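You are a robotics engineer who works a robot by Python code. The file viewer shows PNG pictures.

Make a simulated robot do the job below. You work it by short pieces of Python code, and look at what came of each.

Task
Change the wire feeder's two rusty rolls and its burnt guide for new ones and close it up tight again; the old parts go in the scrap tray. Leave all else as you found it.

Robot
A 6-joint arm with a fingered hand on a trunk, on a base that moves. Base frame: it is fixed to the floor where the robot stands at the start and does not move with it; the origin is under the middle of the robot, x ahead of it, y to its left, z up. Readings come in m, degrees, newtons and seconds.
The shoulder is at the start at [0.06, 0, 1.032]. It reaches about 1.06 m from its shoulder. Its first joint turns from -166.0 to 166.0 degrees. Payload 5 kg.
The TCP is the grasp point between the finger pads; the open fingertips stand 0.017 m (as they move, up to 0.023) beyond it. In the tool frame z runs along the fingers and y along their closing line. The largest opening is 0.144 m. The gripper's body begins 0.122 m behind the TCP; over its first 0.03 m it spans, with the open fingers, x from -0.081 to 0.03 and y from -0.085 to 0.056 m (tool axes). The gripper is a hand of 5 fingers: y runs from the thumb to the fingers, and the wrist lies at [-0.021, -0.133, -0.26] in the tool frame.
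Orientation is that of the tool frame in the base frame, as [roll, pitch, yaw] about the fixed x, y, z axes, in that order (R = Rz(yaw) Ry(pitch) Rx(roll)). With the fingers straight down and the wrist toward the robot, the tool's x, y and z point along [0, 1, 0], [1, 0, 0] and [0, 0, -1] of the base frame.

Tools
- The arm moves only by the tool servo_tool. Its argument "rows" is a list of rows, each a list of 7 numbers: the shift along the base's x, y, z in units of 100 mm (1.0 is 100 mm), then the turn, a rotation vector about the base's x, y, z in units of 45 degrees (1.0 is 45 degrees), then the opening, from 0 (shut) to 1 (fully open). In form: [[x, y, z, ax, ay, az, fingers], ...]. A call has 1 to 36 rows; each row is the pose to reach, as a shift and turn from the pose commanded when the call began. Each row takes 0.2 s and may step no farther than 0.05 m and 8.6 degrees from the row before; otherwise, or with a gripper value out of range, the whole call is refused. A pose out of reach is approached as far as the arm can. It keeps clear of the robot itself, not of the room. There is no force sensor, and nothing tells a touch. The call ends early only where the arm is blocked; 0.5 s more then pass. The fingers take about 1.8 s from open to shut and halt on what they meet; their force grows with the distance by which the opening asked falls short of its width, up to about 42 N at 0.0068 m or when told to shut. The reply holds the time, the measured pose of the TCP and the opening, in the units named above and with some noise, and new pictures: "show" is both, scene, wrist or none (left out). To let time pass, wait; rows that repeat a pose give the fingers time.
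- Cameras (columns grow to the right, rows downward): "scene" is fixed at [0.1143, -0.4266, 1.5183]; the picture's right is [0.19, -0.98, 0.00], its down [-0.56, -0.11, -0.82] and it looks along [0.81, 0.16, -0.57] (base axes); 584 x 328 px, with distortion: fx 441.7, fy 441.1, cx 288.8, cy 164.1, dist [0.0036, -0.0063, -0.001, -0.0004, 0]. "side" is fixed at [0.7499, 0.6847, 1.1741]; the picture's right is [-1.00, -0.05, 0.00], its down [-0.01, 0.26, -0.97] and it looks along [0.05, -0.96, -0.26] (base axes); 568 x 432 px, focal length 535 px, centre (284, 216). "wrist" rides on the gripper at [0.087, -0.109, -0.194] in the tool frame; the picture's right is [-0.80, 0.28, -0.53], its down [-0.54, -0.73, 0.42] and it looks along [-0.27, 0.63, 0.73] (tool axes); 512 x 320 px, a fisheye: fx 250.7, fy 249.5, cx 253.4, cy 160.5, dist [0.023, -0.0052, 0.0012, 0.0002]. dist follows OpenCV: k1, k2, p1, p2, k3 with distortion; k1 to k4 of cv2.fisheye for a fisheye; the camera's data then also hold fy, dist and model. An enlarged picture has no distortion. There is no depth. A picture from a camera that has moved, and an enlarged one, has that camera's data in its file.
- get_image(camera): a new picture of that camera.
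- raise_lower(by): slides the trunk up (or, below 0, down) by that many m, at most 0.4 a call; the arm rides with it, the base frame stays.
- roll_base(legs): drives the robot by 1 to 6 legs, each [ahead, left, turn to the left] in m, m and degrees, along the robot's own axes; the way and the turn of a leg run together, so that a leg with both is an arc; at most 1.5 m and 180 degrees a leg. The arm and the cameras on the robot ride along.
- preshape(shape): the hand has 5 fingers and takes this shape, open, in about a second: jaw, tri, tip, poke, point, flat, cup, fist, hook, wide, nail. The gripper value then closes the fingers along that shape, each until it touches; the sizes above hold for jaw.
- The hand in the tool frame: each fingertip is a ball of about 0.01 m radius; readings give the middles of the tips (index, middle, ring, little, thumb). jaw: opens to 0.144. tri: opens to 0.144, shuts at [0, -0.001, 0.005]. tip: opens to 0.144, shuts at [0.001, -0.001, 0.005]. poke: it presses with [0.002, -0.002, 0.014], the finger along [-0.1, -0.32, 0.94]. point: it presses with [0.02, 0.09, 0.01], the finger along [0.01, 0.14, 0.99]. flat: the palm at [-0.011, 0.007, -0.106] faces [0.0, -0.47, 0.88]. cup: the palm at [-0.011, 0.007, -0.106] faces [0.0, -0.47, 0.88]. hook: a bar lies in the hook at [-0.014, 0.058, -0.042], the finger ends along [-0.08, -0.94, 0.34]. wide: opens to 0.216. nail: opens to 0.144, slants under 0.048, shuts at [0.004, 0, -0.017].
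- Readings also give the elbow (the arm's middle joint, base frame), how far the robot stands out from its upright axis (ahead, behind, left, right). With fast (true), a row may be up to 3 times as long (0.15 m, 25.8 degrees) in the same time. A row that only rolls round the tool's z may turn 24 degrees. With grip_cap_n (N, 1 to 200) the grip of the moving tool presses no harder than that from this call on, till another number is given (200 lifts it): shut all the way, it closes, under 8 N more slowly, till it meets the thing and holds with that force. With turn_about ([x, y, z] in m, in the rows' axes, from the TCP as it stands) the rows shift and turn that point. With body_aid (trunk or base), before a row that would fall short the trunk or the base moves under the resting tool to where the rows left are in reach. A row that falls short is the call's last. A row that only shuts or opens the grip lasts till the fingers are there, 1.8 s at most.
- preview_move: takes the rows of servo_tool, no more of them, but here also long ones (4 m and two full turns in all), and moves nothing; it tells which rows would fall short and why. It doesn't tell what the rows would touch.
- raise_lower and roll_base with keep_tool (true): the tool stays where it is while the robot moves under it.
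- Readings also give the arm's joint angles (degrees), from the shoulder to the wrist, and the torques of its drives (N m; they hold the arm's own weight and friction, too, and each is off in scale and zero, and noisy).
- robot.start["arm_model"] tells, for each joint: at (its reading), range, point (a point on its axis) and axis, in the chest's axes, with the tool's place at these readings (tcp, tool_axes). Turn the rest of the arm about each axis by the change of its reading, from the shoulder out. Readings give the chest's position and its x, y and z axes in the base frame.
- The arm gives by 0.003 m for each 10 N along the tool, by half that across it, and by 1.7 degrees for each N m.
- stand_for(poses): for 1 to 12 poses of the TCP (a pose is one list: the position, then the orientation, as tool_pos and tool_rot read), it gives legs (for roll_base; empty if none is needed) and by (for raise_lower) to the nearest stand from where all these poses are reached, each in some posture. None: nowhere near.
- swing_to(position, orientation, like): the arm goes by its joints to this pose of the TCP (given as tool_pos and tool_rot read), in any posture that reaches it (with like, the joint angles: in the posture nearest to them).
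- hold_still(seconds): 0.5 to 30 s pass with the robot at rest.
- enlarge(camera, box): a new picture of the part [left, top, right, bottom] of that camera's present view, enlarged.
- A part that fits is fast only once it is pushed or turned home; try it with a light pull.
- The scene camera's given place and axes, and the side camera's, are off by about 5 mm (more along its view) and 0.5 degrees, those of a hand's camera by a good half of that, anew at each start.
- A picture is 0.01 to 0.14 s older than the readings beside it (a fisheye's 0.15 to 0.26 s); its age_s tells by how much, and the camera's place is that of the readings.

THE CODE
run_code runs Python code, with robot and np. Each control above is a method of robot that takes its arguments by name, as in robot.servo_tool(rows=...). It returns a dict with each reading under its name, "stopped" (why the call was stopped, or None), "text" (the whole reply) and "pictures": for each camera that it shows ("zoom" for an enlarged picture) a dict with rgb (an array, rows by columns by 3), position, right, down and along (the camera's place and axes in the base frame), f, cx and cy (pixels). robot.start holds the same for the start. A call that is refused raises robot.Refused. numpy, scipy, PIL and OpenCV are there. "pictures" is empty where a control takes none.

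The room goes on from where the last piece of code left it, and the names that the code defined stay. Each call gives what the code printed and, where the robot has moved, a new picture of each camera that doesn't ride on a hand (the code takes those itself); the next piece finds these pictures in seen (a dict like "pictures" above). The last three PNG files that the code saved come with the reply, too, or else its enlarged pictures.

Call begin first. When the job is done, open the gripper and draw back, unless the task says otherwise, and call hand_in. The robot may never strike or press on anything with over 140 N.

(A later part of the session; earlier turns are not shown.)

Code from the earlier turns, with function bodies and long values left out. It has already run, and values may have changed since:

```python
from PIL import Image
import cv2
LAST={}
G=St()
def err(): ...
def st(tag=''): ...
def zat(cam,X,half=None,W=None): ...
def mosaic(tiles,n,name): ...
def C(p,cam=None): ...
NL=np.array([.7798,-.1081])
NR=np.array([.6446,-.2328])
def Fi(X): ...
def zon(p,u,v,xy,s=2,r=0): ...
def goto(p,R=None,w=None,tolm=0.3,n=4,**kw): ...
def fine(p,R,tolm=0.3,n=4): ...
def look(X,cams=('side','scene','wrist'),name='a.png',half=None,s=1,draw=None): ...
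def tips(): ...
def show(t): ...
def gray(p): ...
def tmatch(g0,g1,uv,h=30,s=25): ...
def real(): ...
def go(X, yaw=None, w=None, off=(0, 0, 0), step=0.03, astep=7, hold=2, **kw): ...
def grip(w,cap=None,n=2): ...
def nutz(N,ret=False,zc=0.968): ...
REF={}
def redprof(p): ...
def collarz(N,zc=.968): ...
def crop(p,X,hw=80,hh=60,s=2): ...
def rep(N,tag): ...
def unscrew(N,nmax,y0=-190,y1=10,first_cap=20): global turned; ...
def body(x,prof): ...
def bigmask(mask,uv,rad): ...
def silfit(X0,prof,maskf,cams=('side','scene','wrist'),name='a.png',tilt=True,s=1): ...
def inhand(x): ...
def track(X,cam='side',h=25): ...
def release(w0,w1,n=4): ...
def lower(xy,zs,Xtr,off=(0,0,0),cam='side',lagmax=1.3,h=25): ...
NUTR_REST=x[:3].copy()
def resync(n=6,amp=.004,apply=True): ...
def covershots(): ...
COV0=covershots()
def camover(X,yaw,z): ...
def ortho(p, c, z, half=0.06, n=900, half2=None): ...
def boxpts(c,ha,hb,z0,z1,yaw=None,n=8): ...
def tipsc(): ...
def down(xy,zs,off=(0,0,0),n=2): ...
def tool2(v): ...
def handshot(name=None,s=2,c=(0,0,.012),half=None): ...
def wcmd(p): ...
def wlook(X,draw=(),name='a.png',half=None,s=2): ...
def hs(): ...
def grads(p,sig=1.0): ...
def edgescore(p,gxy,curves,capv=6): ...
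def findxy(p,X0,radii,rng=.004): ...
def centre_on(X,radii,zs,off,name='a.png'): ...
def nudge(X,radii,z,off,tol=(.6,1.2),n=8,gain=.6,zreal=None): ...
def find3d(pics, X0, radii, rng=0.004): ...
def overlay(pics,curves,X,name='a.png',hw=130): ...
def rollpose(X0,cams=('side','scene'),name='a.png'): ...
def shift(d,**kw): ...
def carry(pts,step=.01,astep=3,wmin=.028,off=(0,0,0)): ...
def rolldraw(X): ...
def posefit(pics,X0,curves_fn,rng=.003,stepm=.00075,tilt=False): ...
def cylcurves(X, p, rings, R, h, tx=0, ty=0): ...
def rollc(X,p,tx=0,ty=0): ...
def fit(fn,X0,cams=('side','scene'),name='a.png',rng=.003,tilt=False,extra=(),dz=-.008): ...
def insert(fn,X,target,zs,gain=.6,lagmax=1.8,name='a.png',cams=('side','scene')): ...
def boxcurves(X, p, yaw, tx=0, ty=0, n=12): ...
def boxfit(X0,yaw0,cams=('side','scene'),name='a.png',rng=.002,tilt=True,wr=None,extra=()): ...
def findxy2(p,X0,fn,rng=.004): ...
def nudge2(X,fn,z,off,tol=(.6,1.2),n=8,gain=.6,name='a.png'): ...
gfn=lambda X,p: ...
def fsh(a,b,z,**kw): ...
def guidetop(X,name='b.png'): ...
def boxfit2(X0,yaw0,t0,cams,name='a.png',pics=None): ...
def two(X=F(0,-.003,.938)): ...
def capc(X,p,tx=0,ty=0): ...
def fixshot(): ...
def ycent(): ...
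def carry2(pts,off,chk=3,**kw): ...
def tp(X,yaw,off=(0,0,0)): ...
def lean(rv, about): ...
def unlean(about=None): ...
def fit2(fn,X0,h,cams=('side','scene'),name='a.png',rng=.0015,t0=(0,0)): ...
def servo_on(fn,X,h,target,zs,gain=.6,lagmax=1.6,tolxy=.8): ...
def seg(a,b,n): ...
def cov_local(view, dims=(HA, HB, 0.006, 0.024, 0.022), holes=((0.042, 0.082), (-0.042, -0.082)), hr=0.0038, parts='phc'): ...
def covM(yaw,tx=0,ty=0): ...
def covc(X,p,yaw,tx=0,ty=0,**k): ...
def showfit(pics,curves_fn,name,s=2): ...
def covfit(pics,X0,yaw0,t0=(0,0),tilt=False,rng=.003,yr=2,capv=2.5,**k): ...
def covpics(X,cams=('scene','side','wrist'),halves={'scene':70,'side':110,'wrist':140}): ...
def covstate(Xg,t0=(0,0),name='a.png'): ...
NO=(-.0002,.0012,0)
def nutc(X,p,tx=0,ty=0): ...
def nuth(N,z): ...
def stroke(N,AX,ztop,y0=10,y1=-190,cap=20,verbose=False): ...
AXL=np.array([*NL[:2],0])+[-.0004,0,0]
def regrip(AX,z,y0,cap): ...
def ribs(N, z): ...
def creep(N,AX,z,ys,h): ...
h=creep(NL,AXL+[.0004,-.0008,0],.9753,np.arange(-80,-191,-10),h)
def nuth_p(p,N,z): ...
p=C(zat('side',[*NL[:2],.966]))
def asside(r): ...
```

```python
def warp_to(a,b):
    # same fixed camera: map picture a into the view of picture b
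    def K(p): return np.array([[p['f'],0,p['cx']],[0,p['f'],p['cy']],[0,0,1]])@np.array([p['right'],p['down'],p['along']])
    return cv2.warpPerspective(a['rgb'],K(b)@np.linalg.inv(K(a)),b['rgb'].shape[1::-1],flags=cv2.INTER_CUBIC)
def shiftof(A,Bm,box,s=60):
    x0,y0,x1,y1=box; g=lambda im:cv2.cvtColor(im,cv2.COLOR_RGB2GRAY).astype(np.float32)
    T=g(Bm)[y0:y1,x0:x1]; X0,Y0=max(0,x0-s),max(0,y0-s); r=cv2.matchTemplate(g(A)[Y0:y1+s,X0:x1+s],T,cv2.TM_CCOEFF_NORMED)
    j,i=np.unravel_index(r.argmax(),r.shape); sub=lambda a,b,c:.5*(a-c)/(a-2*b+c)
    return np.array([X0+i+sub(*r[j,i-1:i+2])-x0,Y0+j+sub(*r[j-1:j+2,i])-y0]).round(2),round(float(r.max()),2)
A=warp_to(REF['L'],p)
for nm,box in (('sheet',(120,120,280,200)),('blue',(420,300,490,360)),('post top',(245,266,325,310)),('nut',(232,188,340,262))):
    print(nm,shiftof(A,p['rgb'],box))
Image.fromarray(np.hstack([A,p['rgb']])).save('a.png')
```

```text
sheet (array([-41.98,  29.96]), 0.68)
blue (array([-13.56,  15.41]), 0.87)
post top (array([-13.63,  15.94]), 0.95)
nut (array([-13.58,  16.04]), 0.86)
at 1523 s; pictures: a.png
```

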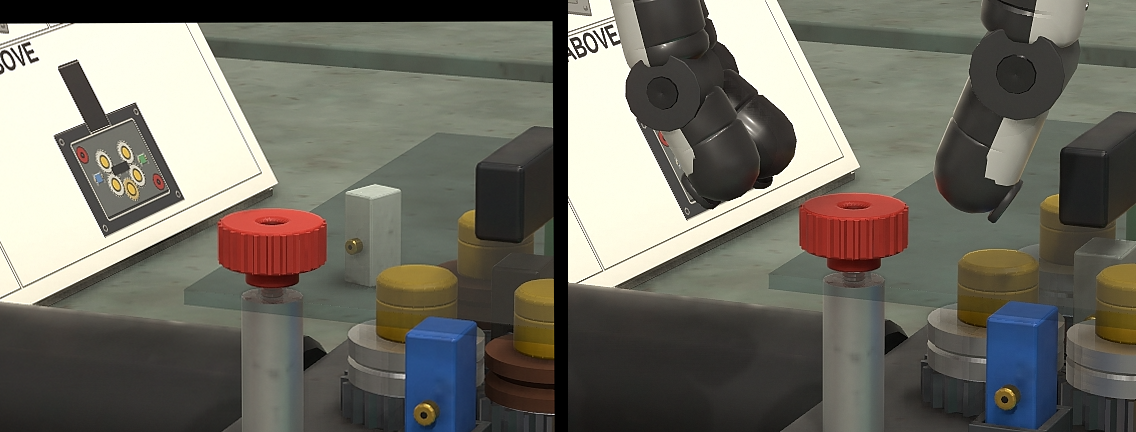

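```python
AXL=np.array([*NL[:2],0])+[0,-.0005,0]
print(regrip(AXL,.9752,15,40),LAST['fingertips'])
def creep2(N,AX,z,ys,h):
    for y in ys:
        go([*AX[:2],z],y,None,NO,astep=2.5); e=err(); h,p=nuth(N,h); ph,am,_=ribs(N,h); ft=np.array(LAST['fingertips'])[[0,1,4]]*1000
        print('yaw',y,'top %.5f'%h,'rib %.1f (%.0f)'%(ph,am),'lag',e[1][2].round(1),e[0].round(1),'tq',LAST['joint torques'][4:],'w',LAST['grip_width'],ft[:,0].round(1),ft[:,1].round(1))
        if e[1][2]>2 or abs(ft[2,0])>5: break
    return h
h=creep2(NL,AXL,.9752,np.arange(15,-36,-5),.9733)
```

```text
0.0165 [[0.0117, 0.0184, 0.0053], [-0.0134, 0.0175, 0.0064], [-0.0343, -0.0089, -0.0877], [-0.0507, -0.0088, -0.0962], [-0.0004, -0.0186, 0.0038]]
yaw 15 top 0.97330 rib 8.0 (211) lag 0.2 [-0.3  0.3 -1. ] tq [1.64, -0.16, -0.21] w 0.0165 [ 11.7 -13.4  -0.4] [ 18.4  17.5 -18.6]
yaw 10 top 0.97330 rib 8.1 (187) lag 0.0 [-1.5  2.4 -0.7] tq [1.52, -0.99, -0.18] w 0.0148 [ 11.6 -13.2  -1.9] [ 17.2  18.3 -19.4]
yaw 5 top 0.97330 rib 8.4 (229) lag 0.4 [ 0.3  2.  -0.1] tq [1.24, -1.07, -0.09] w 0.0133 [11.6 -9.7 -1.4] [ 17.2  18.1 -18.2]
yaw 0 top 0.97330 rib 8.2 (163) lag 0.5 [-0.5  1.8 -1.1] tq [1.18, -2.5, -0.17] w 0.0133 [ 11.7 -13.5  -4. ] [ 16.2  17.5 -19.3]
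yaw -5 top 0.97330 rib 5.4 (244) lag 0.7 [-0.4  1.6 -1.2] tq [1.13, -2.64, 0.02] w 0.0134 [ 11.7 -13.5  -4. ] [ 16.2  17.5 -19.3]
yaw -10 top 0.97325 rib 1.4 (155) lag 0.7 [-0.9  0.5 -1. ] tq [1.25, -2.4, 0.25] w 0.0131 [ 12.3 -12.9  -2.7] [ 16.   16.8 -19.6]
yaw -15 top 0.97325 rib 9.6 (187) lag 0.8 [-0.7  0.5 -0.9] tq [0.66, -2.99, 0.23] w 0.0133 [ 12.2 -13.5  -2.3] [ 16.3  16.5 -19.3]
yaw -20 top 0.97325 rib 6.2 (231) lag 0.8 [-0.7 -1.4  0.2] tq [1.25, -2.38, 0.49] w 0.0127 [ 13.4 -12.    0.7] [ 18.2  14.7 -19.4]
yaw -25 top 0.97325 rib 6.7 (274) lag 0.9 [-0.9 -1.3  0.2] tq [0.86, -2.07, 0.43] w 0.0123 [ 14.1 -12.    3.5] [ 17.3  14.7 -18.1]
yaw -30 top 0.97325 rib 6.8 (287) lag 0.6 [-1.3 -0.5  0.2] tq [0.54, -2.36, 0.33] w 0.0132 [ 10.5 -12.    1.3] [ 17.5  14.7 -19.9]
yaw -35 top 0.97325 rib 7.5 (263) lag 0.4 [-1.8 -0.4  0.1] tq [0.31, -2.46, 0.38] w 0.0129 [ 12.3 -12.7   0.3] [ 18.5  15.  -20.6]
at 1539 s; pictures: scene, side, 3078_zoom.png, 3081_zoom.png, 3082_zoom.png
```

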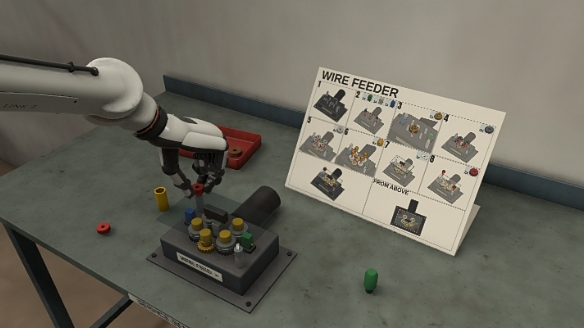

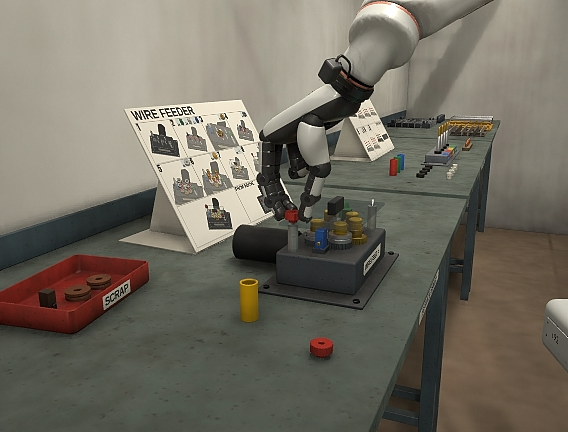

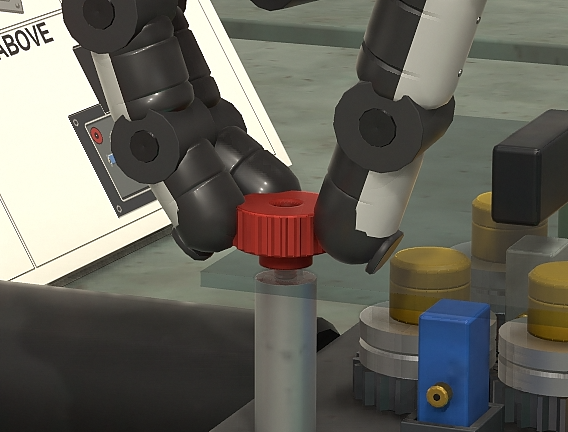

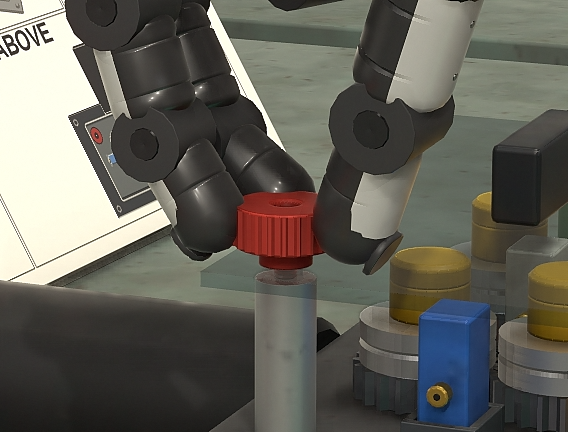

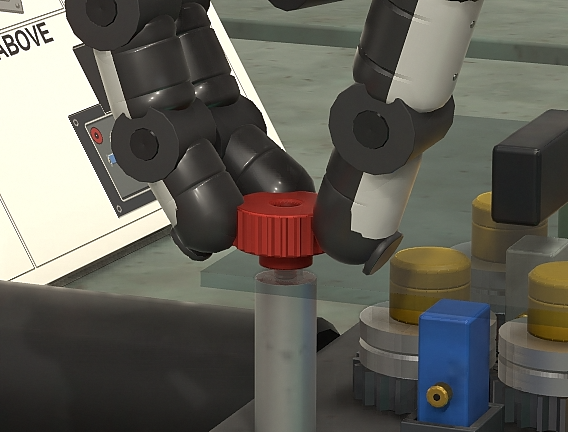

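```python
print(release(.016,.043,6))
go([*AXL[:2],.990],None,None,NO,step=.004)
go([*AXL[:2],1.03],-20,None,NO,step=.012)
p=C(zat('side',[*NL[:2],.966])); print('L now',nuth_p(p,NL,.9733),collarz(NL)[:2]); LT=p
go([*NUTR_REST[:2],1.03],-20,step=.025)
go([*NUTR_REST[:2],.91],-20,step=.02)
XN=np.array(NUTR_REST,float)
XN,t,s=posefit([C(zat('side',XN)),C(zat('scene',XN))],XN,nutc,.0015); print(XN,s)
go([*XN[:2],.885],-20,step=.008); resync(6,.003)
aim=nudge2([*XN[:2],.8668],nutc,.876,(-.0005,.0008,0),tol=(.8,1.))
print(aim,LAST['fingertips'])
```

```text
0.0442
L now 0.9732750000000021 (np.float64(0.9732), np.float64(0.9575))
[0.7385 0.1065 0.8666] 215.990770116075
resync mean [-0.27  0.41 -1.05] sd [0.61 0.52 0.8 ] rot [0.01 0.03 0.2 ]
in tool err [ 0.8 -0.1] score 69 [-0.8  0.2 -0.1]
in tool err [-1.1 -0.8] score 66 [-0.5  0.2  0.4]
in tool err [ 0.  -0.6] score 71 [-0.4  0.3 -0.4]
[0.738  0.1066 0.8668] [[0.0119, 0.0312, 0.0047], [-0.0117, 0.0322, 0.0051], [-0.0357, -0.0099, -0.0794], [-0.0514, -0.011, -0.0883], [-0.0008, -0.0324, 0.0041]]
at 1559 s; pictures: scene, side, a.png
```

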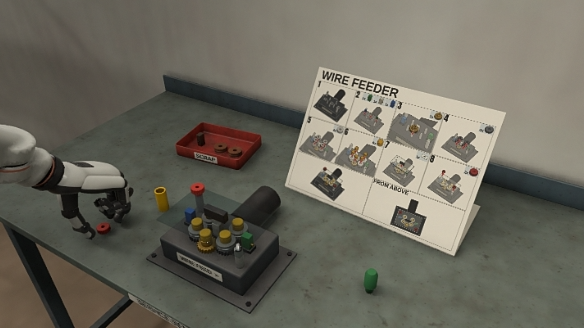

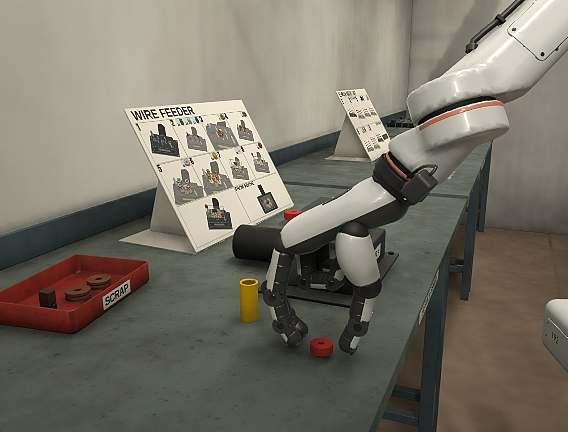

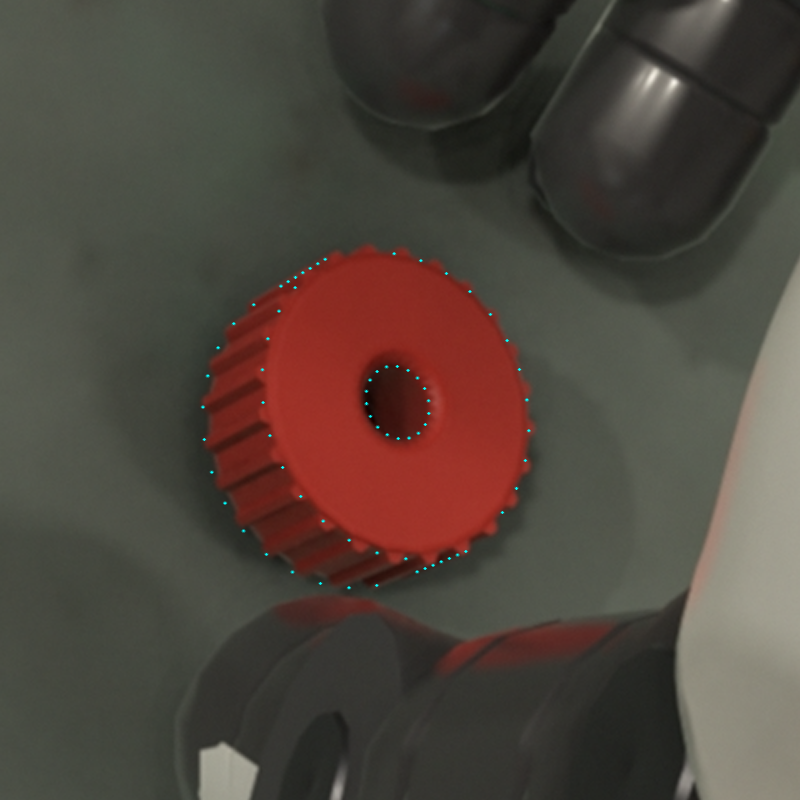

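```python
down(aim,[.872,.8688],(-.0005,.0008,0))
print(grip(.032),grip(0,cap=8,n=3),LAST['fingertips'])
print(grip(0,cap=15,n=2))
shift([0,0,.02],step=.003); st()
X,t,B=fit2(nutc,[*XN[:2],.8868],.016,rng=.003)
print('in tool',(G.R.T@(X-G.p)*1000).round(1))
```

```text
0.8720 err [ 0.  -0.6 -1. ] w 0.0425 tq [-1.61, -14.5, 2.01, -14.31, -0.96, -0.42, -0.11] [0.0119, 0.0312, 0.0047] [-0.0008, -0.0324, 0.0041]
0.8688 err [0.9 0.3 0.3] w 0.0425 tq [-1.06, -15.16, 2.32, -14.87, -0.97, -0.39, -0.19] [0.0119, 0.0312, 0.0047] [-0.0008, -0.0324, 0.0041]
0.0314 0.0205 [[0.013, 0.0197, 0.005], [-0.012, 0.0195, 0.0055], [-0.0346, -0.0091, -0.0908], [-0.052, -0.0091, -0.0978], [-0.0001, -0.02, 0.0044]]
0.0204
 t 1566.3 pos [0.7389 0.1068 0.8893] yaw -20.3 w 0.0201 err [ 1.5 -0.5  0.5] [ 0.07  0.19 -0.3 ] q [-16.7, -5.5, 0.0, 136.2, -59.1, 32.1, 70.3]
top [0.7412 0.1049 0.8868] bottom [0.7406 0.1053 0.8709] tilt [1.6 2.2] score 157
in tool [-1.   4.4  2. ]
at 1566 s; pictures: scene, side, a.png
```

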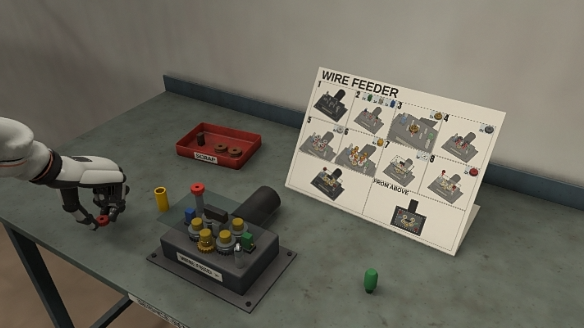

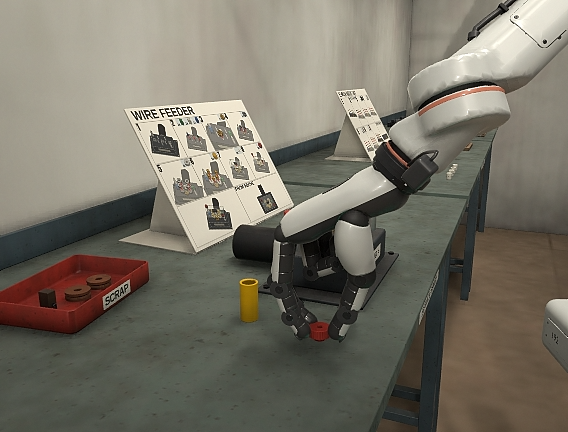

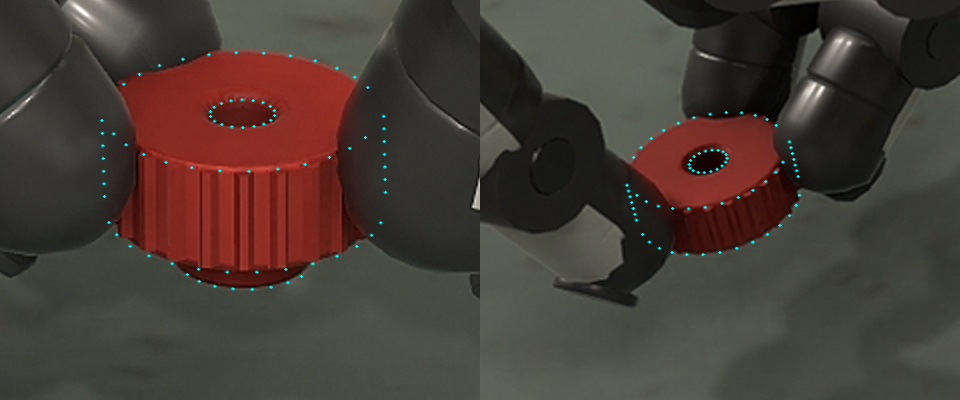

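```python
carry([([*G.p[:2],1.04],-20),([*NR[:2],1.04],-20),([*NR[:2],.993],-20)],step=.012,wmin=.015,off=NO)
resync(6,.002); go([*NR[:2],.987],-20,off=NO,step=.003); st()
X,t,B=fit2(nutc,[*NR[:2],.9855],.016,rng=.003)
print('in tool',(G.R.T@(X-G.p)*1000).round(1),'off stud',((B[:2]-NR[:2])*1000).round(1))
```

```text
w 0.0201; w 0.0205; w 0.0205; 
resync mean [-0.01  0.    0.5 ] sd [0.89 0.62 0.94] rot [ 0.09  0.04 -0.2 ]
 t 1584.2 pos [ 0.6428 -0.2321  0.9873] yaw -20.2 w 0.0205 err [-0.7  0.1  0.3] [ 0.22  0.03 -0.2 ] q [45.8, -15.0, 0.0, 129.7, 17.3, 40.0, -54.7]
top [ 0.6458 -0.232   0.9852] bottom [ 0.6455 -0.232   0.9692] tilt [0.1 1.1] score 180
in tool [1.  2.  1.8] off stud [0.9 0.8]
at 1584 s; pictures: scene, side, a.png
```

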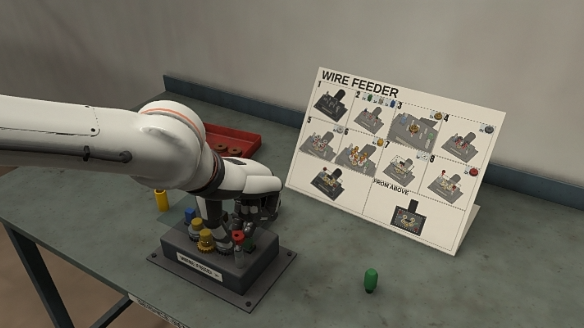

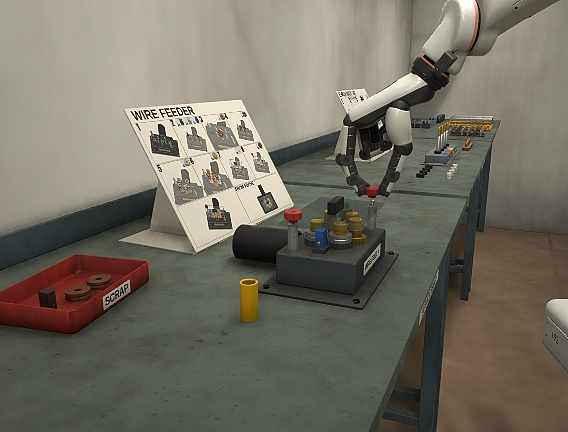

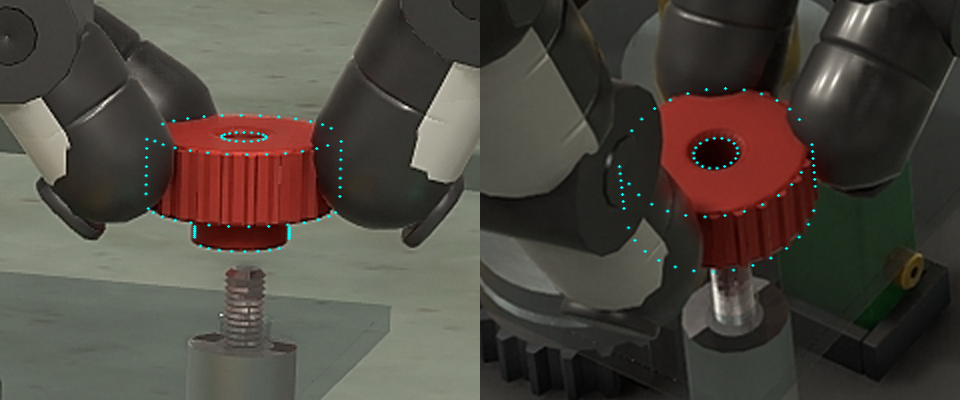

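```python
d=np.array([-.0006,-.0005,-.002]); shift(d)
X=servo_on(nutc,X+d,.016,NR,(.9815,.9798,.978),tolxy=.5,lagmax=1.2); st()
```

```text
top [ 0.6447 -0.2324  0.9831] bottom [ 0.6443 -0.2324  0.9671] tilt [-0.   1.3] score 180
  off [-0.3  0.4]
top [ 0.6447 -0.2324  0.9832] bottom [ 0.6443 -0.2324  0.9672] tilt [-0.1  1.4] score 181
  off [-0.3  0.4]
top [ 0.6454 -0.2334  0.9812] bottom [ 0.6449 -0.2336  0.9652] tilt [-0.6  1.5] score 176
   off [ 0.3 -0.8] lag -0.3 w 0.0184 tq [-0.78, -12.51, 1.6, -16.99]
top [ 0.6446 -0.2325  0.9784] bottom [ 0.6443 -0.2325  0.9624] tilt [0. 1.] score 176
   off [-0.3  0.3] lag -1.4 w 0.0177 tq [-0.92, -12.53, 1.53, -17.92]
top [ 0.6446 -0.2325  0.9784] bottom [ 0.6444 -0.2325  0.9624] tilt [0.  0.8] score 175
   off [-0.2  0.3] lag 0.4 w 0.0177 tq [-0.85, -12.48, 1.26, -18.56]
 t 1588.2 pos [ 0.6422 -0.2315  0.9813] yaw -20.2 w 0.0177 err [-1.   1.4 -0.2] [ 0.22  0.03 -0.2 ] q [46.2, -14.7, 0.0, 130.4, 18.5, 39.1, -55.7]
at 1588 s; pictures: scene, side, a.png
```

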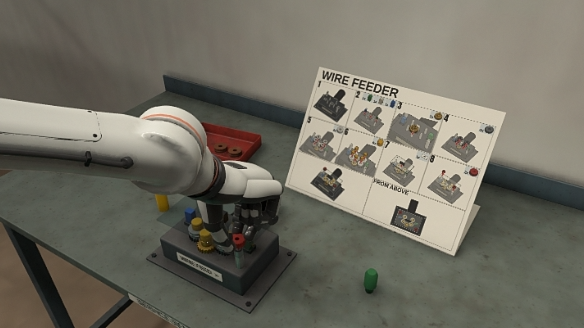

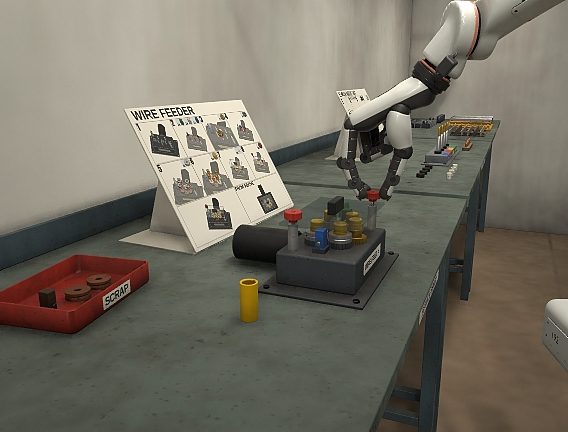

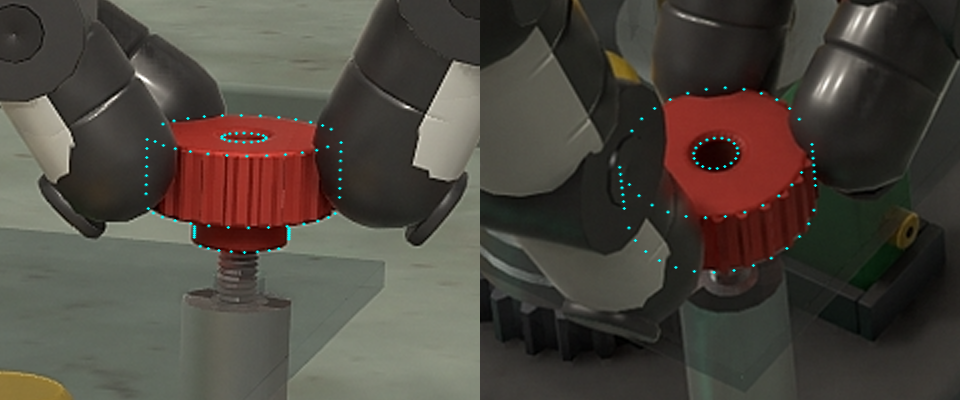

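```python
AX=(G.p+G.R@np.array(NO)).copy(); print(AX,NR)
z0=AX[2]
go([*AX[:2],z0-.0015],-20,off=NO); print(err()[0].round(1),LAST['joint torques'])
for y in (-65,-110,-155,-200):
    go([*AX[:2],z0-.0015+(y+20)/360*.001],y,off=NO,astep=5); print(y,err()[0].round(1),err()[1].round(1),LAST['grip_width'],LAST['joint torques'])
print(nuth(NR,.978)[0])
go([*AX[:2],z0+.002],-200,off=NO); print(err()[0].round(1),LAST['joint torques'])
print(nuth(NR,.979)[0])
look([*NR[:2],.97],cams=('side','scene'))
```

```text
[ 0.6443 -0.2335  0.9815] [ 0.6446 -0.2328]
[-0.6  1.2  0.9] [-0.31, -11.35, 1.75, -16.98, 0.89, -1.65, -0.29]
-65 [-0.3 -1.5  0.9] [ 0.1 -0.2 -0.2] 0.0174 [-0.1, -10.57, 1.74, -17.34, -1.58, -1.88, -0.13]
-110 [-0.3  0.8  0.2] [-0.3  0.1  0.3] 0.0184 [0.56, -13.28, 2.3, -15.85, -2.76, -0.82, 0.0]
-155 [ 1.9  0.1 -0.4] [-0.4  0.3  0.2] 0.0189 [0.56, -19.21, 1.86, -14.17, -2.78, -0.61, 0.04]
-200 [1.3 0.7 0.1] [-0.1  0.5 -0. ] 0.0181 [0.54, -23.24, 2.09, -12.84, -1.14, 0.53, -0.07]
0.9778999999999998
[ 1.6  0.7 -2.3] [0.34, -25.65, 1.9, -14.47, -1.57, 0.64, 0.06]
0.9780499999999999
at 1599 s; pictures: scene, side, a.png
```

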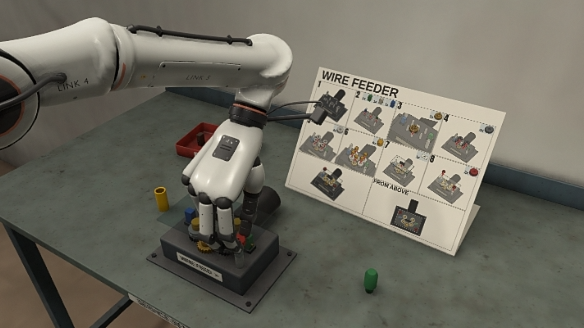

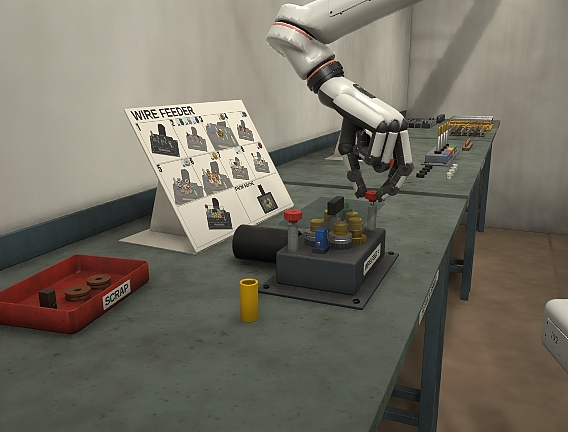

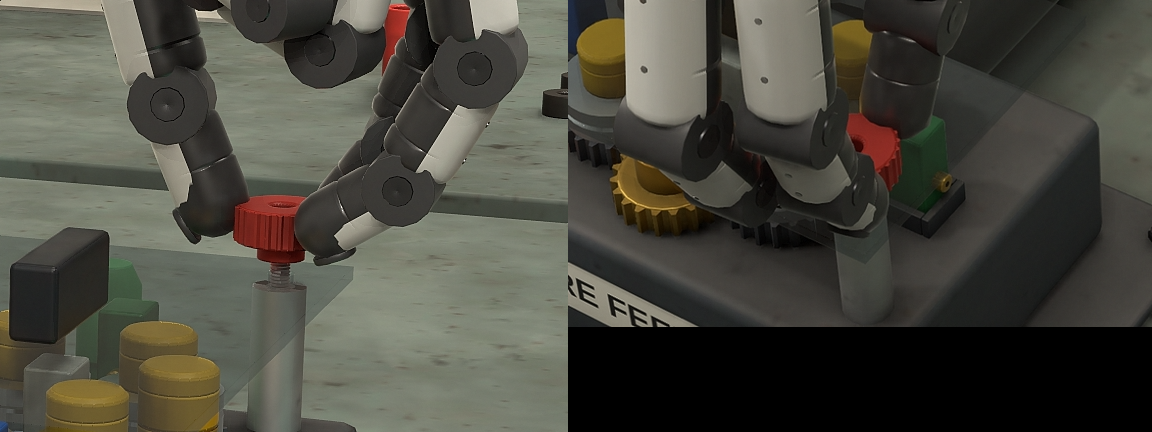

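```python
AXR=np.array([*NR[:2],0])+[-.0004,-.0005,0]
h=.9779
for i in range(4): h=stroke(NR,AXR,h,0,-200)
release(.02,.042,3); go([*AXR[:2],.985],None,None,NO); go([*AXR[:2],.985],-100,None,NO,astep=12); resync(6,.002)
print(nuth(NR,h)[0])
look([*NR[:2],.97],cams=('side','scene'))
```

```text
top 0.97740 [(np.float64(0.0), -0.3, 0.0192), (np.float64(-0.2), -0.17, 0.0189), (np.float64(-0.4), 0.0, 0.0191), (np.float64(-0.0), -0.2, 0.0189)] [0.3 2.  0.5]
top 0.97685 [(np.float64(0.1), -0.18, 0.0175), (np.float64(-0.1), 0.04, 0.0181), (np.float64(-0.1), 0.06, 0.0181), (np.float64(0.1), 0.0, 0.0181)] [1.4 2.  0.4]
top 0.97625 [(np.float64(-0.1), -0.28, 0.017), (np.float64(-0.4), 0.09, 0.0171), (np.float64(-0.1), 0.07, 0.0171), (np.float64(0.1), 0.0, 0.0171)] [0.3 0.6 1.2]
top 0.97570 [(np.float64(0.1), -0.21, 0.0193), (np.float64(-0.0), 0.21, 0.0189), (np.float64(-0.0), 0.14, 0.0185), (np.float64(0.1), 0.07, 0.0185)] [0.8 0.9 0.5]
resync mean [-0.07 -0.4   0.9 ] sd [1.   0.2  0.44] rot [0.1  0.08 0.2 ]
0.9755999999999991
at 1692 s; pictures: scene, side, a.png
```

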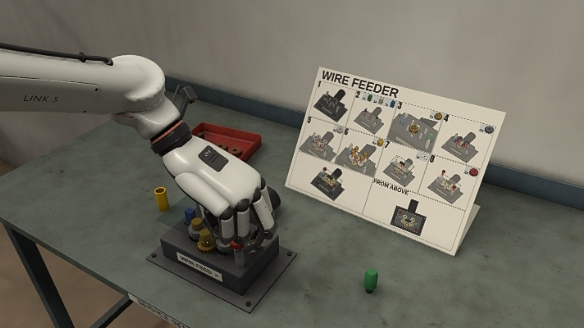

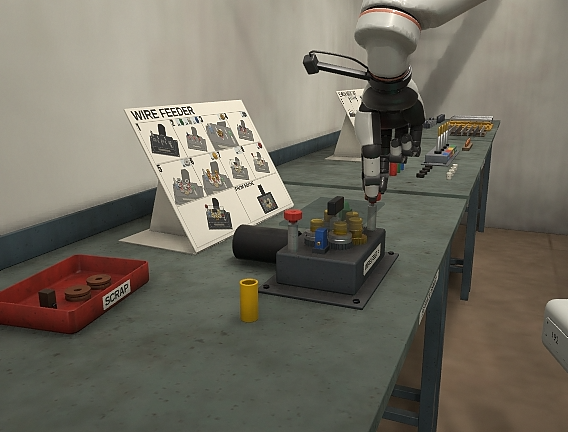

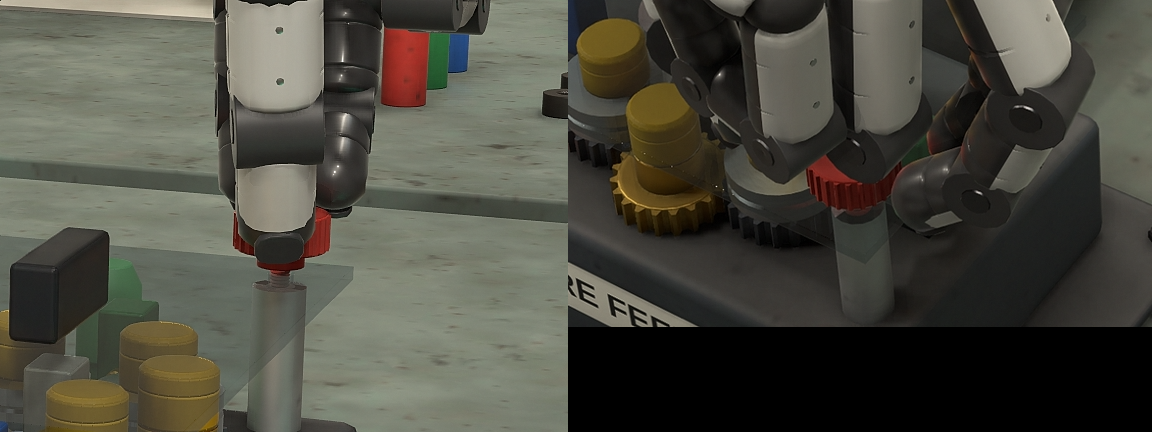

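```python
for i in range(3): h=stroke(NR,AXR,h,0,-200)
look([*NR[:2],.97],cams=('side','scene'))
```

```text
top 0.97515 [(np.float64(-0.1), -0.09, 0.0176), (np.float64(-0.0), 0.14, 0.0174), (np.float64(0.1), 0.17, 0.0162), (np.float64(-0.1), 0.14, 0.0168)] [ 1.2 -0.2  0.8]
top 0.97465 [(np.float64(-0.4), 0.03, 0.0206), (np.float64(-0.4), 0.04, 0.0203), (np.float64(-0.0), 0.27, 0.0203), (np.float64(-0.1), 0.17, 0.0203)] [ 0.5  1.3 -0.2]
top 0.97410 [(np.float64(-0.3), -0.02, 0.0188), (np.float64(-0.3), -0.1, 0.0174), (np.float64(-0.0), -0.13, 0.0173), (np.float64(-0.3), -0.16, 0.0169)] [ 0.8  0.8 -0.4]
at 1748 s; pictures: scene, side, a.png
```

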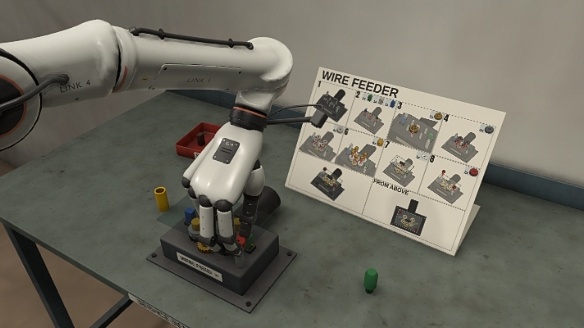

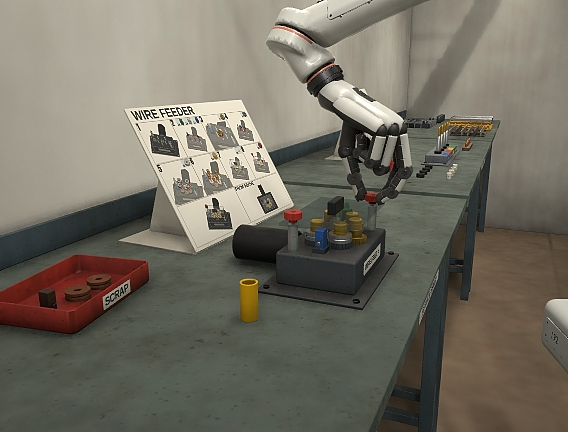

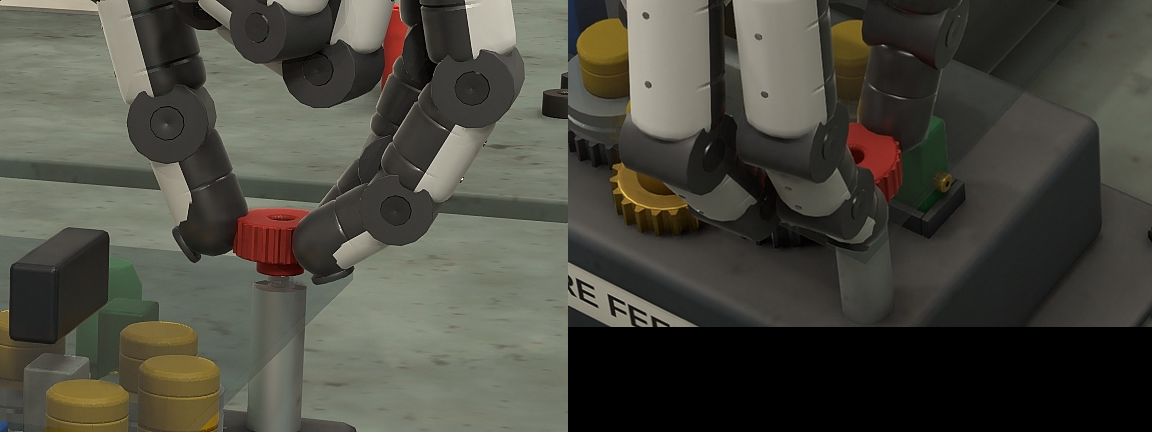

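```python
h=stroke(NR,AXR,h,0,-200,cap=25)
print(regrip(AXR,.9755,0,35),LAST['fingertips'])
h=creep2(NR,AXR,.9755,np.arange(0,-131,-10),h)
```

```text
top 0.97350 [(np.float64(-0.3), -0.11, 0.0163), (np.float64(-0.3), 0.03, 0.0163), (np.float64(-0.2), 0.24, 0.0163), (np.float64(-0.4), 0.09, 0.0165)] [ 2.1  0.3 -0.5]
0.0161 [[0.0124, 0.0165, 0.0045], [-0.0127, 0.017, 0.0056], [-0.0354, -0.0105, -0.0842], [-0.0517, -0.0109, -0.0924], [0.0, -0.0194, 0.0044]]
yaw 0 top 0.97350 rib 11.2 (286) lag -0.1 [-0.5  1.1 -0.3] tq [2.48, -0.24, -0.22] w 0.0156 [ 12.4 -14.    0. ] [ 16.5  17.2 -19.4]
yaw -10 top 0.97350 rib 2.1 (240) lag -0.2 [-0.5  1.  -0.3] tq [1.67, -1.5, -0.23] w 0.0155 [ 12.4 -14.    0. ] [ 16.5  17.2 -19.4]
yaw -20 top 0.97340 rib 8.3 (175) lag -0.4 [-0.3  0.6  0.5] tq [0.91, -2.39, -0.31] w 0.0152 [ 12.4 -14.   -0.5] [ 16.5  17.2 -19.2]
yaw -30 top 0.97340 rib 0.3 (213) lag -0.2 [-0.2  0.   0.5] tq [0.71, -2.1, -0.14] w 0.0152 [ 12.8 -11.9  -0.5] [ 16.7  17.4 -19.2]
yaw -40 top 0.97330 rib 10.6 (170) lag -0.1 [-0.2  0.5  0.7] tq [0.15, -2.23, -0.17] w 0.0151 [ 13.2 -12.4  -1.9] [ 16.4  18.5 -19.2]
yaw -50 top 0.97330 rib 14.9 (264) lag 0.0 [-0.5  0.3  0.7] tq [-0.32, -2.2, -0.08] w 0.0151 [ 13.1 -12.    0.2] [ 17.3  17.2 -18.7]
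yaw -60 top 0.97320 rib 4.9 (206) lag -0.2 [-0.6  0.1  0.6] tq [-1.24, -1.98, -0.01] w 0.0152 [ 13.1 -12.    0.2] [ 17.3  17.2 -18.7]
yaw -70 top 0.97320 rib 10.0 (106) lag -0.2 [-0.2  0.3  0.9] tq [-1.9, -1.62, 0.06] w 0.0152 [ 13.1 -12.    0.2] [ 17.3  17.2 -18.7]
yaw -80 top 0.97330 rib 13.8 (35) lag 0.1 [-0.4  0.4  1.1] tq [-2.27, -1.21, 0.08] w 0.0141 [ 12.8 -12.9   0.7] [ 16.4  16.5 -18.9]
yaw -90 top 0.97320 rib 9.6 (50) lag -0.0 [-0.4  0.4  1.2] tq [-2.7, -1.16, 0.05] w 0.0135 [ 14.5 -13.3   0.7] [ 16.2  17.1 -18.9]
yaw -100 top 0.97310 rib 2.6 (93) lag 0.2 [ 0.1  1.1 -0.2] tq [-2.74, -0.79, 0.15] w 0.0134 [ 14.5 -13.3   0.6] [ 16.2  17.1 -18.4]
yaw -110 top 0.97305 rib 7.7 (218) lag -0.1 [0.2 1.3 0. ] tq [-2.99, -0.71, 0.24] w 0.0137 [ 14.5 -13.6   0.6] [ 16.2  17.3 -18.4]
yaw -120 top 0.97305 rib 3.9 (242) lag 0.1 [0.2 0.5 0.4] tq [-3.31, -0.28, 0.27] w 0.0131 [ 14.5 -13.2  -1.2] [ 16.2  16.6 -19.1]
yaw -130 top 0.97325 rib 8.4 (82) lag 0.1 [0.2 1.1 0.3] tq [-2.57, 0.51, 0.02] w 0.0139 [ 13.9 -14.1  -1.2] [ 15.7  15.8 -19.1]
at 1799 s; pictures: scene, side, 3442_zoom.png, 3445_zoom.png, 3446_zoom.png
```

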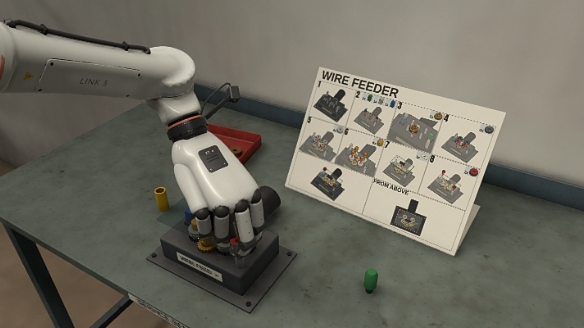

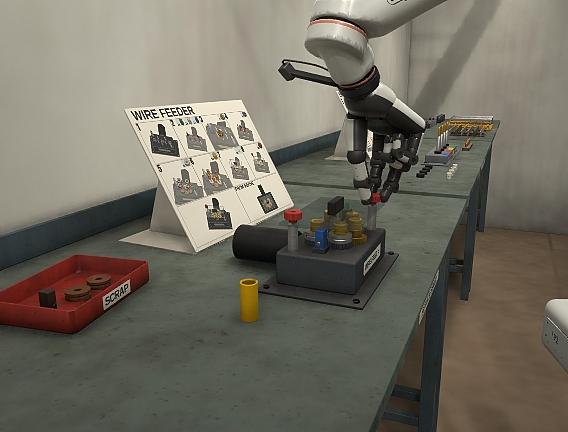

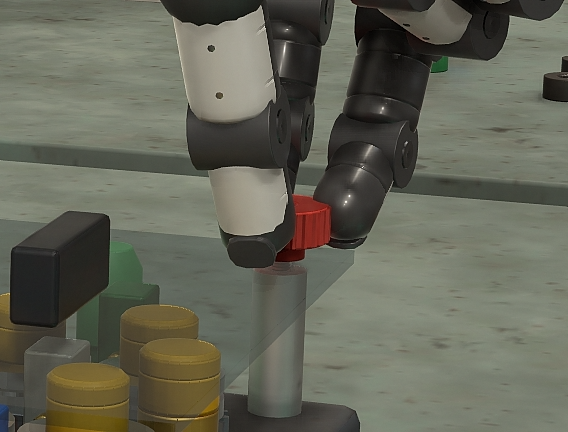

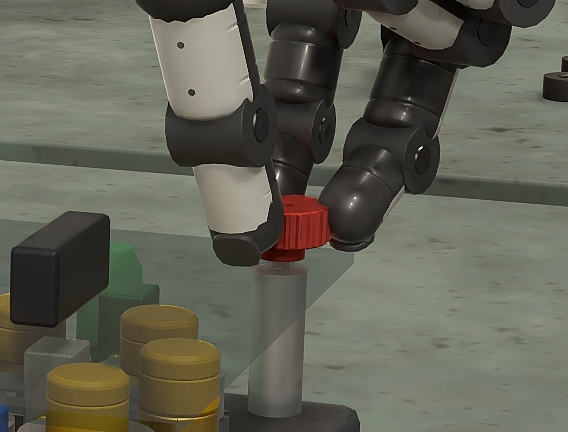

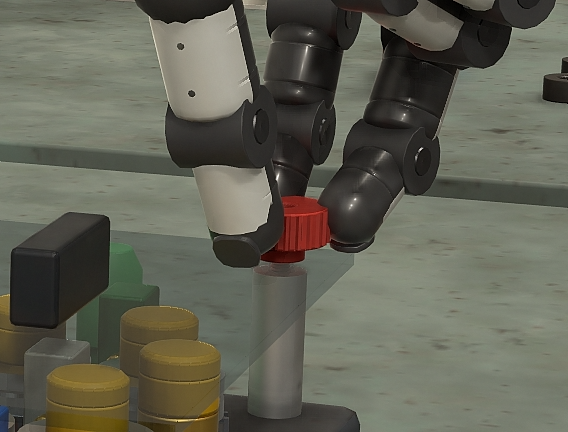

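```python
print(regrip(AXR+[0,-.0003,0],.9754,0,40),LAST['fingertips'])
h=creep2(NR,AXR+[0,-.0003,0],.9754,np.arange(0,-61,-5),.9732)
```

```text
0.016 [[0.0127, 0.0167, 0.006], [-0.0131, 0.0173, 0.0044], [-0.0346, -0.0086, -0.0897], [-0.0512, -0.0098, -0.0969], [-0.0001, -0.0183, 0.0033]]
yaw 0 top 0.97330 rib 12.0 (321) lag -0.1 [-0.1  0.5  1.4] tq [2.45, 0.13, -0.12] w 0.0158 [ 12.7 -13.1  -0.3] [ 16.7  17.3 -19.1]
yaw -5 top 0.97330 rib 11.5 (311) lag -0.0 [-0.2  0.3  1.3] tq [2.16, 0.03, -0.08] w 0.0146 [ 13.3 -11.7  -0.9] [ 17.1  17.6 -19.2]
yaw -10 top 0.97330 rib 11.7 (291) lag 0.1 [-0.7 -0.5 -0.1] tq [2.12, -0.61, -0.14] w 0.0142 [ 14.6 -12.1  -1.8] [ 15.2  17.6 -18.9]
yaw -15 top 0.97330 rib 11.5 (211) lag 0.1 [-0.5  1.1  0.7] tq [1.79, -1.63, -0.14] w 0.0142 [ 13.6 -12.1  -1.8] [ 15.6  17.6 -18.9]
yaw -20 top 0.97330 rib 7.2 (180) lag 0.2 [-0.5  0.9  0.7] tq [1.63, -1.54, -0.04] w 0.0142 [ 13.3 -12.1  -1.8] [ 16.2  17.6 -18.9]
yaw -25 top 0.97325 rib 15.0 (229) lag 0.1 [-0.4  0.7  0.8] tq [1.19, -2.16, -0.05] w 0.0143 [ 13.  -12.5  -0.2] [ 16.2  17.  -18.6]
yaw -30 top 0.97325 rib 10.7 (161) lag 0.5 [-0.3  0.7  0.7] tq [0.93, -2.43, 0.02] w 0.0143 [ 13.  -12.5  -0.2] [ 16.2  17.  -18.6]
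yaw -35 top 0.97325 rib 6.5 (211) lag 0.2 [-0.2  0.6  0.9] tq [0.66, -3.0, 0.1] w 0.0143 [ 13.  -12.5   1. ] [ 16.2  17.  -18.7]
yaw -40 top 0.97320 rib 3.1 (186) lag 0.5 [-0.4  1.5  0.4] tq [0.36, -2.95, 0.16] w 0.0143 [ 13.  -12.5   1. ] [ 16.2  17.  -18.7]
yaw -45 top 0.97320 rib 14.9 (266) lag 0.4 [-0.3  1.6  0.4] tq [-0.1, -2.73, 0.16] w 0.0143 [ 13.  -12.5   1. ] [ 16.2  17.  -18.7]
yaw -50 top 0.97320 rib 10.4 (304) lag 0.3 [-0.4  1.6  0.4] tq [-0.46, -2.67, 0.2] w 0.0143 [ 13.  -12.1   0. ] [ 16.2  16.9 -18.4]
yaw -55 top 0.97315 rib 6.3 (244) lag 0.5 [-0.3  1.6  0.4] tq [-0.85, -2.39, 0.21] w 0.0142 [ 13.  -12.1   0. ] [ 16.2  16.9 -18.4]
yaw -60 top 0.97310 rib 3.6 (173) lag 0.5 [0.3 1.3 0.9] tq [-1.05, -1.97, 0.22] w 0.0142 [ 13.  -12.6   0. ] [ 16.2  17.7 -18.4]
at 1820 s; pictures: scene, side, 3504_zoom.png, 3507_zoom.png, 3508_zoom.png
```

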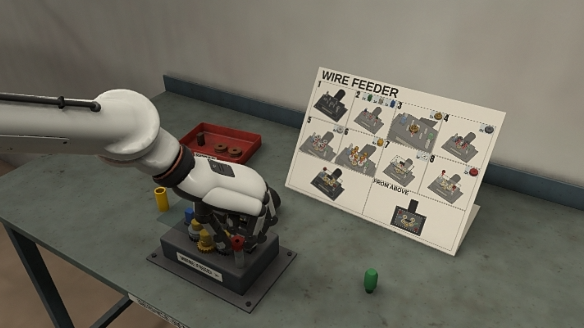

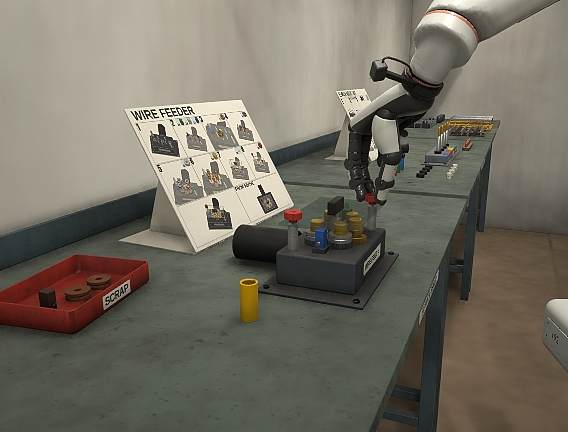

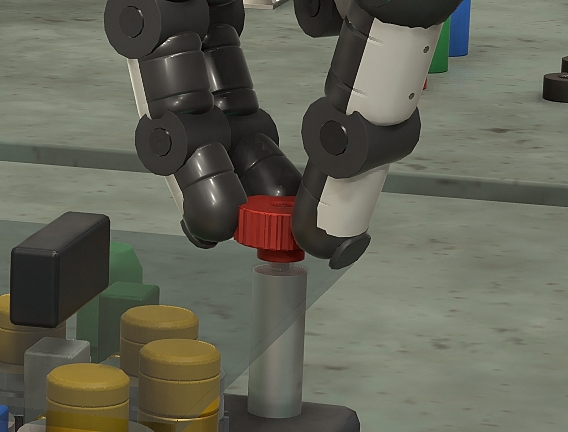

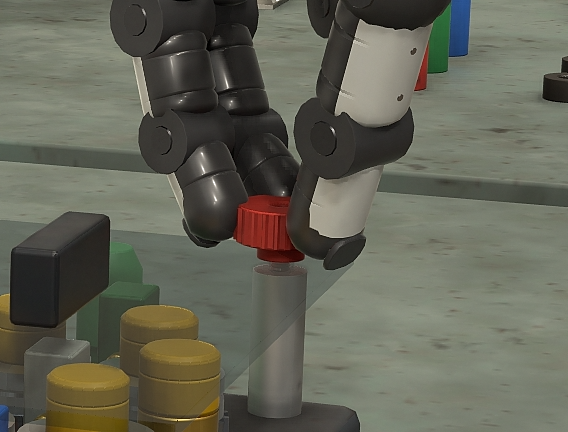

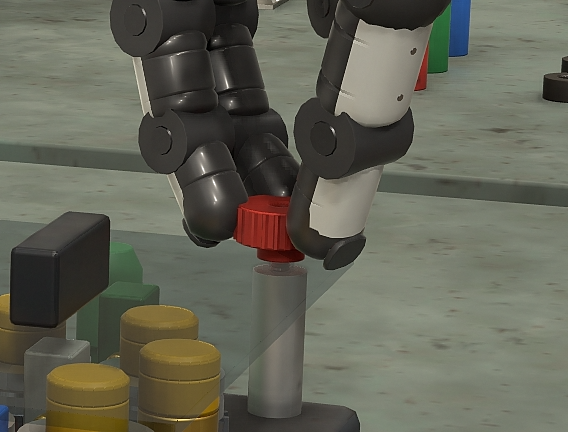

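```python
print(regrip(AXR+[0,-.0003,0],.9752,0,40),LAST['fingertips'])
h=creep2(NR,AXR+[0,-.0003,0],.9752,np.arange(0,-61,-5),.9732)
```

```text
0.0153 [[0.014, 0.0178, 0.0057], [-0.013, 0.0171, 0.0048], [-0.0353, -0.0095, -0.0841], [-0.0502, -0.0097, -0.0942], [-0.0002, -0.019, 0.0038]]
yaw 0 top 0.97325 rib 13.9 (397) lag -0.2 [-0.1  0.6 -0.1] tq [2.28, 0.05, -0.27] w 0.0153 [ 12.8 -13.9  -0.2] [ 17.5  16.8 -19. ]
yaw -5 top 0.97325 rib 14.0 (350) lag 0.1 [0.2 0.6 0. ] tq [2.36, -0.22, -0.15] w 0.0146 [ 12.8 -12.2  -0.3] [ 17.5  17.2 -19.6]
yaw -10 top 0.97325 rib 13.9 (330) lag 0.1 [-0.5 -0.1  0.5] tq [2.59, -0.29, -0.05] w 0.0129 [ 14.6 -12.2  -2.3] [ 16.   17.2 -19.5]
yaw -15 top 0.97325 rib 13.9 (309) lag 0.4 [-0.5  1.  -1. ] tq [2.37, -1.03, 0.0] w 0.0128 [ 14.6 -14.   -3.7] [ 16.   17.2 -19.5]
yaw -20 top 0.97325 rib 13.2 (224) lag 0.7 [-0.2  1.4 -0.3] tq [1.49, -1.82, 0.05] w 0.0129 [ 12.1 -14.   -4.6] [ 17.1  17.2 -19. ]
yaw -25 top 0.97320 rib 8.7 (258) lag 0.6 [-0.3  1.1 -0.2] tq [1.3, -2.34, 0.21] w 0.0128 [ 12.1 -14.   -2.8] [ 17.1  17.2 -19. ]
yaw -30 top 0.97320 rib 4.6 (261) lag 0.5 [-0.8 -1.1  0.2] tq [1.87, -1.6, 0.47] w 0.0122 [ 14.7 -12.5  -1.6] [ 15.8  16.5 -18.7]
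PROBLEM None (array([ 7.7683, -0.2521,  2.9   ]), array([-0.1558, -0.7455, -0.0018]))
clock: 1835.2
tool_pos: [0.6511, -0.233, 0.9781]
tool_rot: [179.3, -0.3, 55.0]
grip_width: 0.0054
shape: tri
fingertips: [[0.0067, 0.0132, 0.0057], [-0.0186, 0.0063, 0.0017], [-0.0351, -0.0055, -0.0931], [-0.0521, -0.0077, -0.1009], [0.0159, 0.0071, -0.0043]]
joint angles: [40.4, -16.5, 0.0, 132.7, 0.5, 30.6, -19.5]
joint torques: [1.83, -10.43, 1.58, -11.2, -1.03, 0.89, -0.78]
elbow: [0.2281, 0.0775, 1.3838]
joints allow a turn about the tool's z of: [0.0, 0.0]
trunk travel left (down, up): [-0.441, 0.149]
robot x, y, heading: [0.2223, 0.0319, -0.0]
stands out: [0.491, 0.319, 0.319, 0.359]
chest position: [0.2184, 0.0346, 1.0325]
chest axes: [[1.0, -0.0011, -0.0014], [0.0011, 1.0, 0.0002], [0.0014, -0.0002, 1.0]]
Traceback (most recent call last):
  File "code153", line 2, in <module>
    h=creep2(NR,AXR+[0,-.0003,0],.9752,np.arange(0,-61,-5),.9732)
  File "code143", line 5, in creep2
    go([*AX[:2],z],y,None,NO,astep=2.5); e=err(); h,p=nuth(N,h); ph,am,_=ribs(N,h); ft=np.array(LAST['fingertips'])[[0,1,4]]*1000
    ~~^^^^^^^^^^^^^^^^^^^^^^^^^^^^^^^^^
  File "code21", line 17, in go
    try: send(seg,**kw)
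         ~~~~^^^^^^^^^^
  File "code14", line 22, in send
    raise RuntimeError('stopped or short')
RuntimeError: stopped or short
at 1835 s; pictures: scene, side, 3542_zoom.png, 3545_zoom.png, 3546_zoom.png
```

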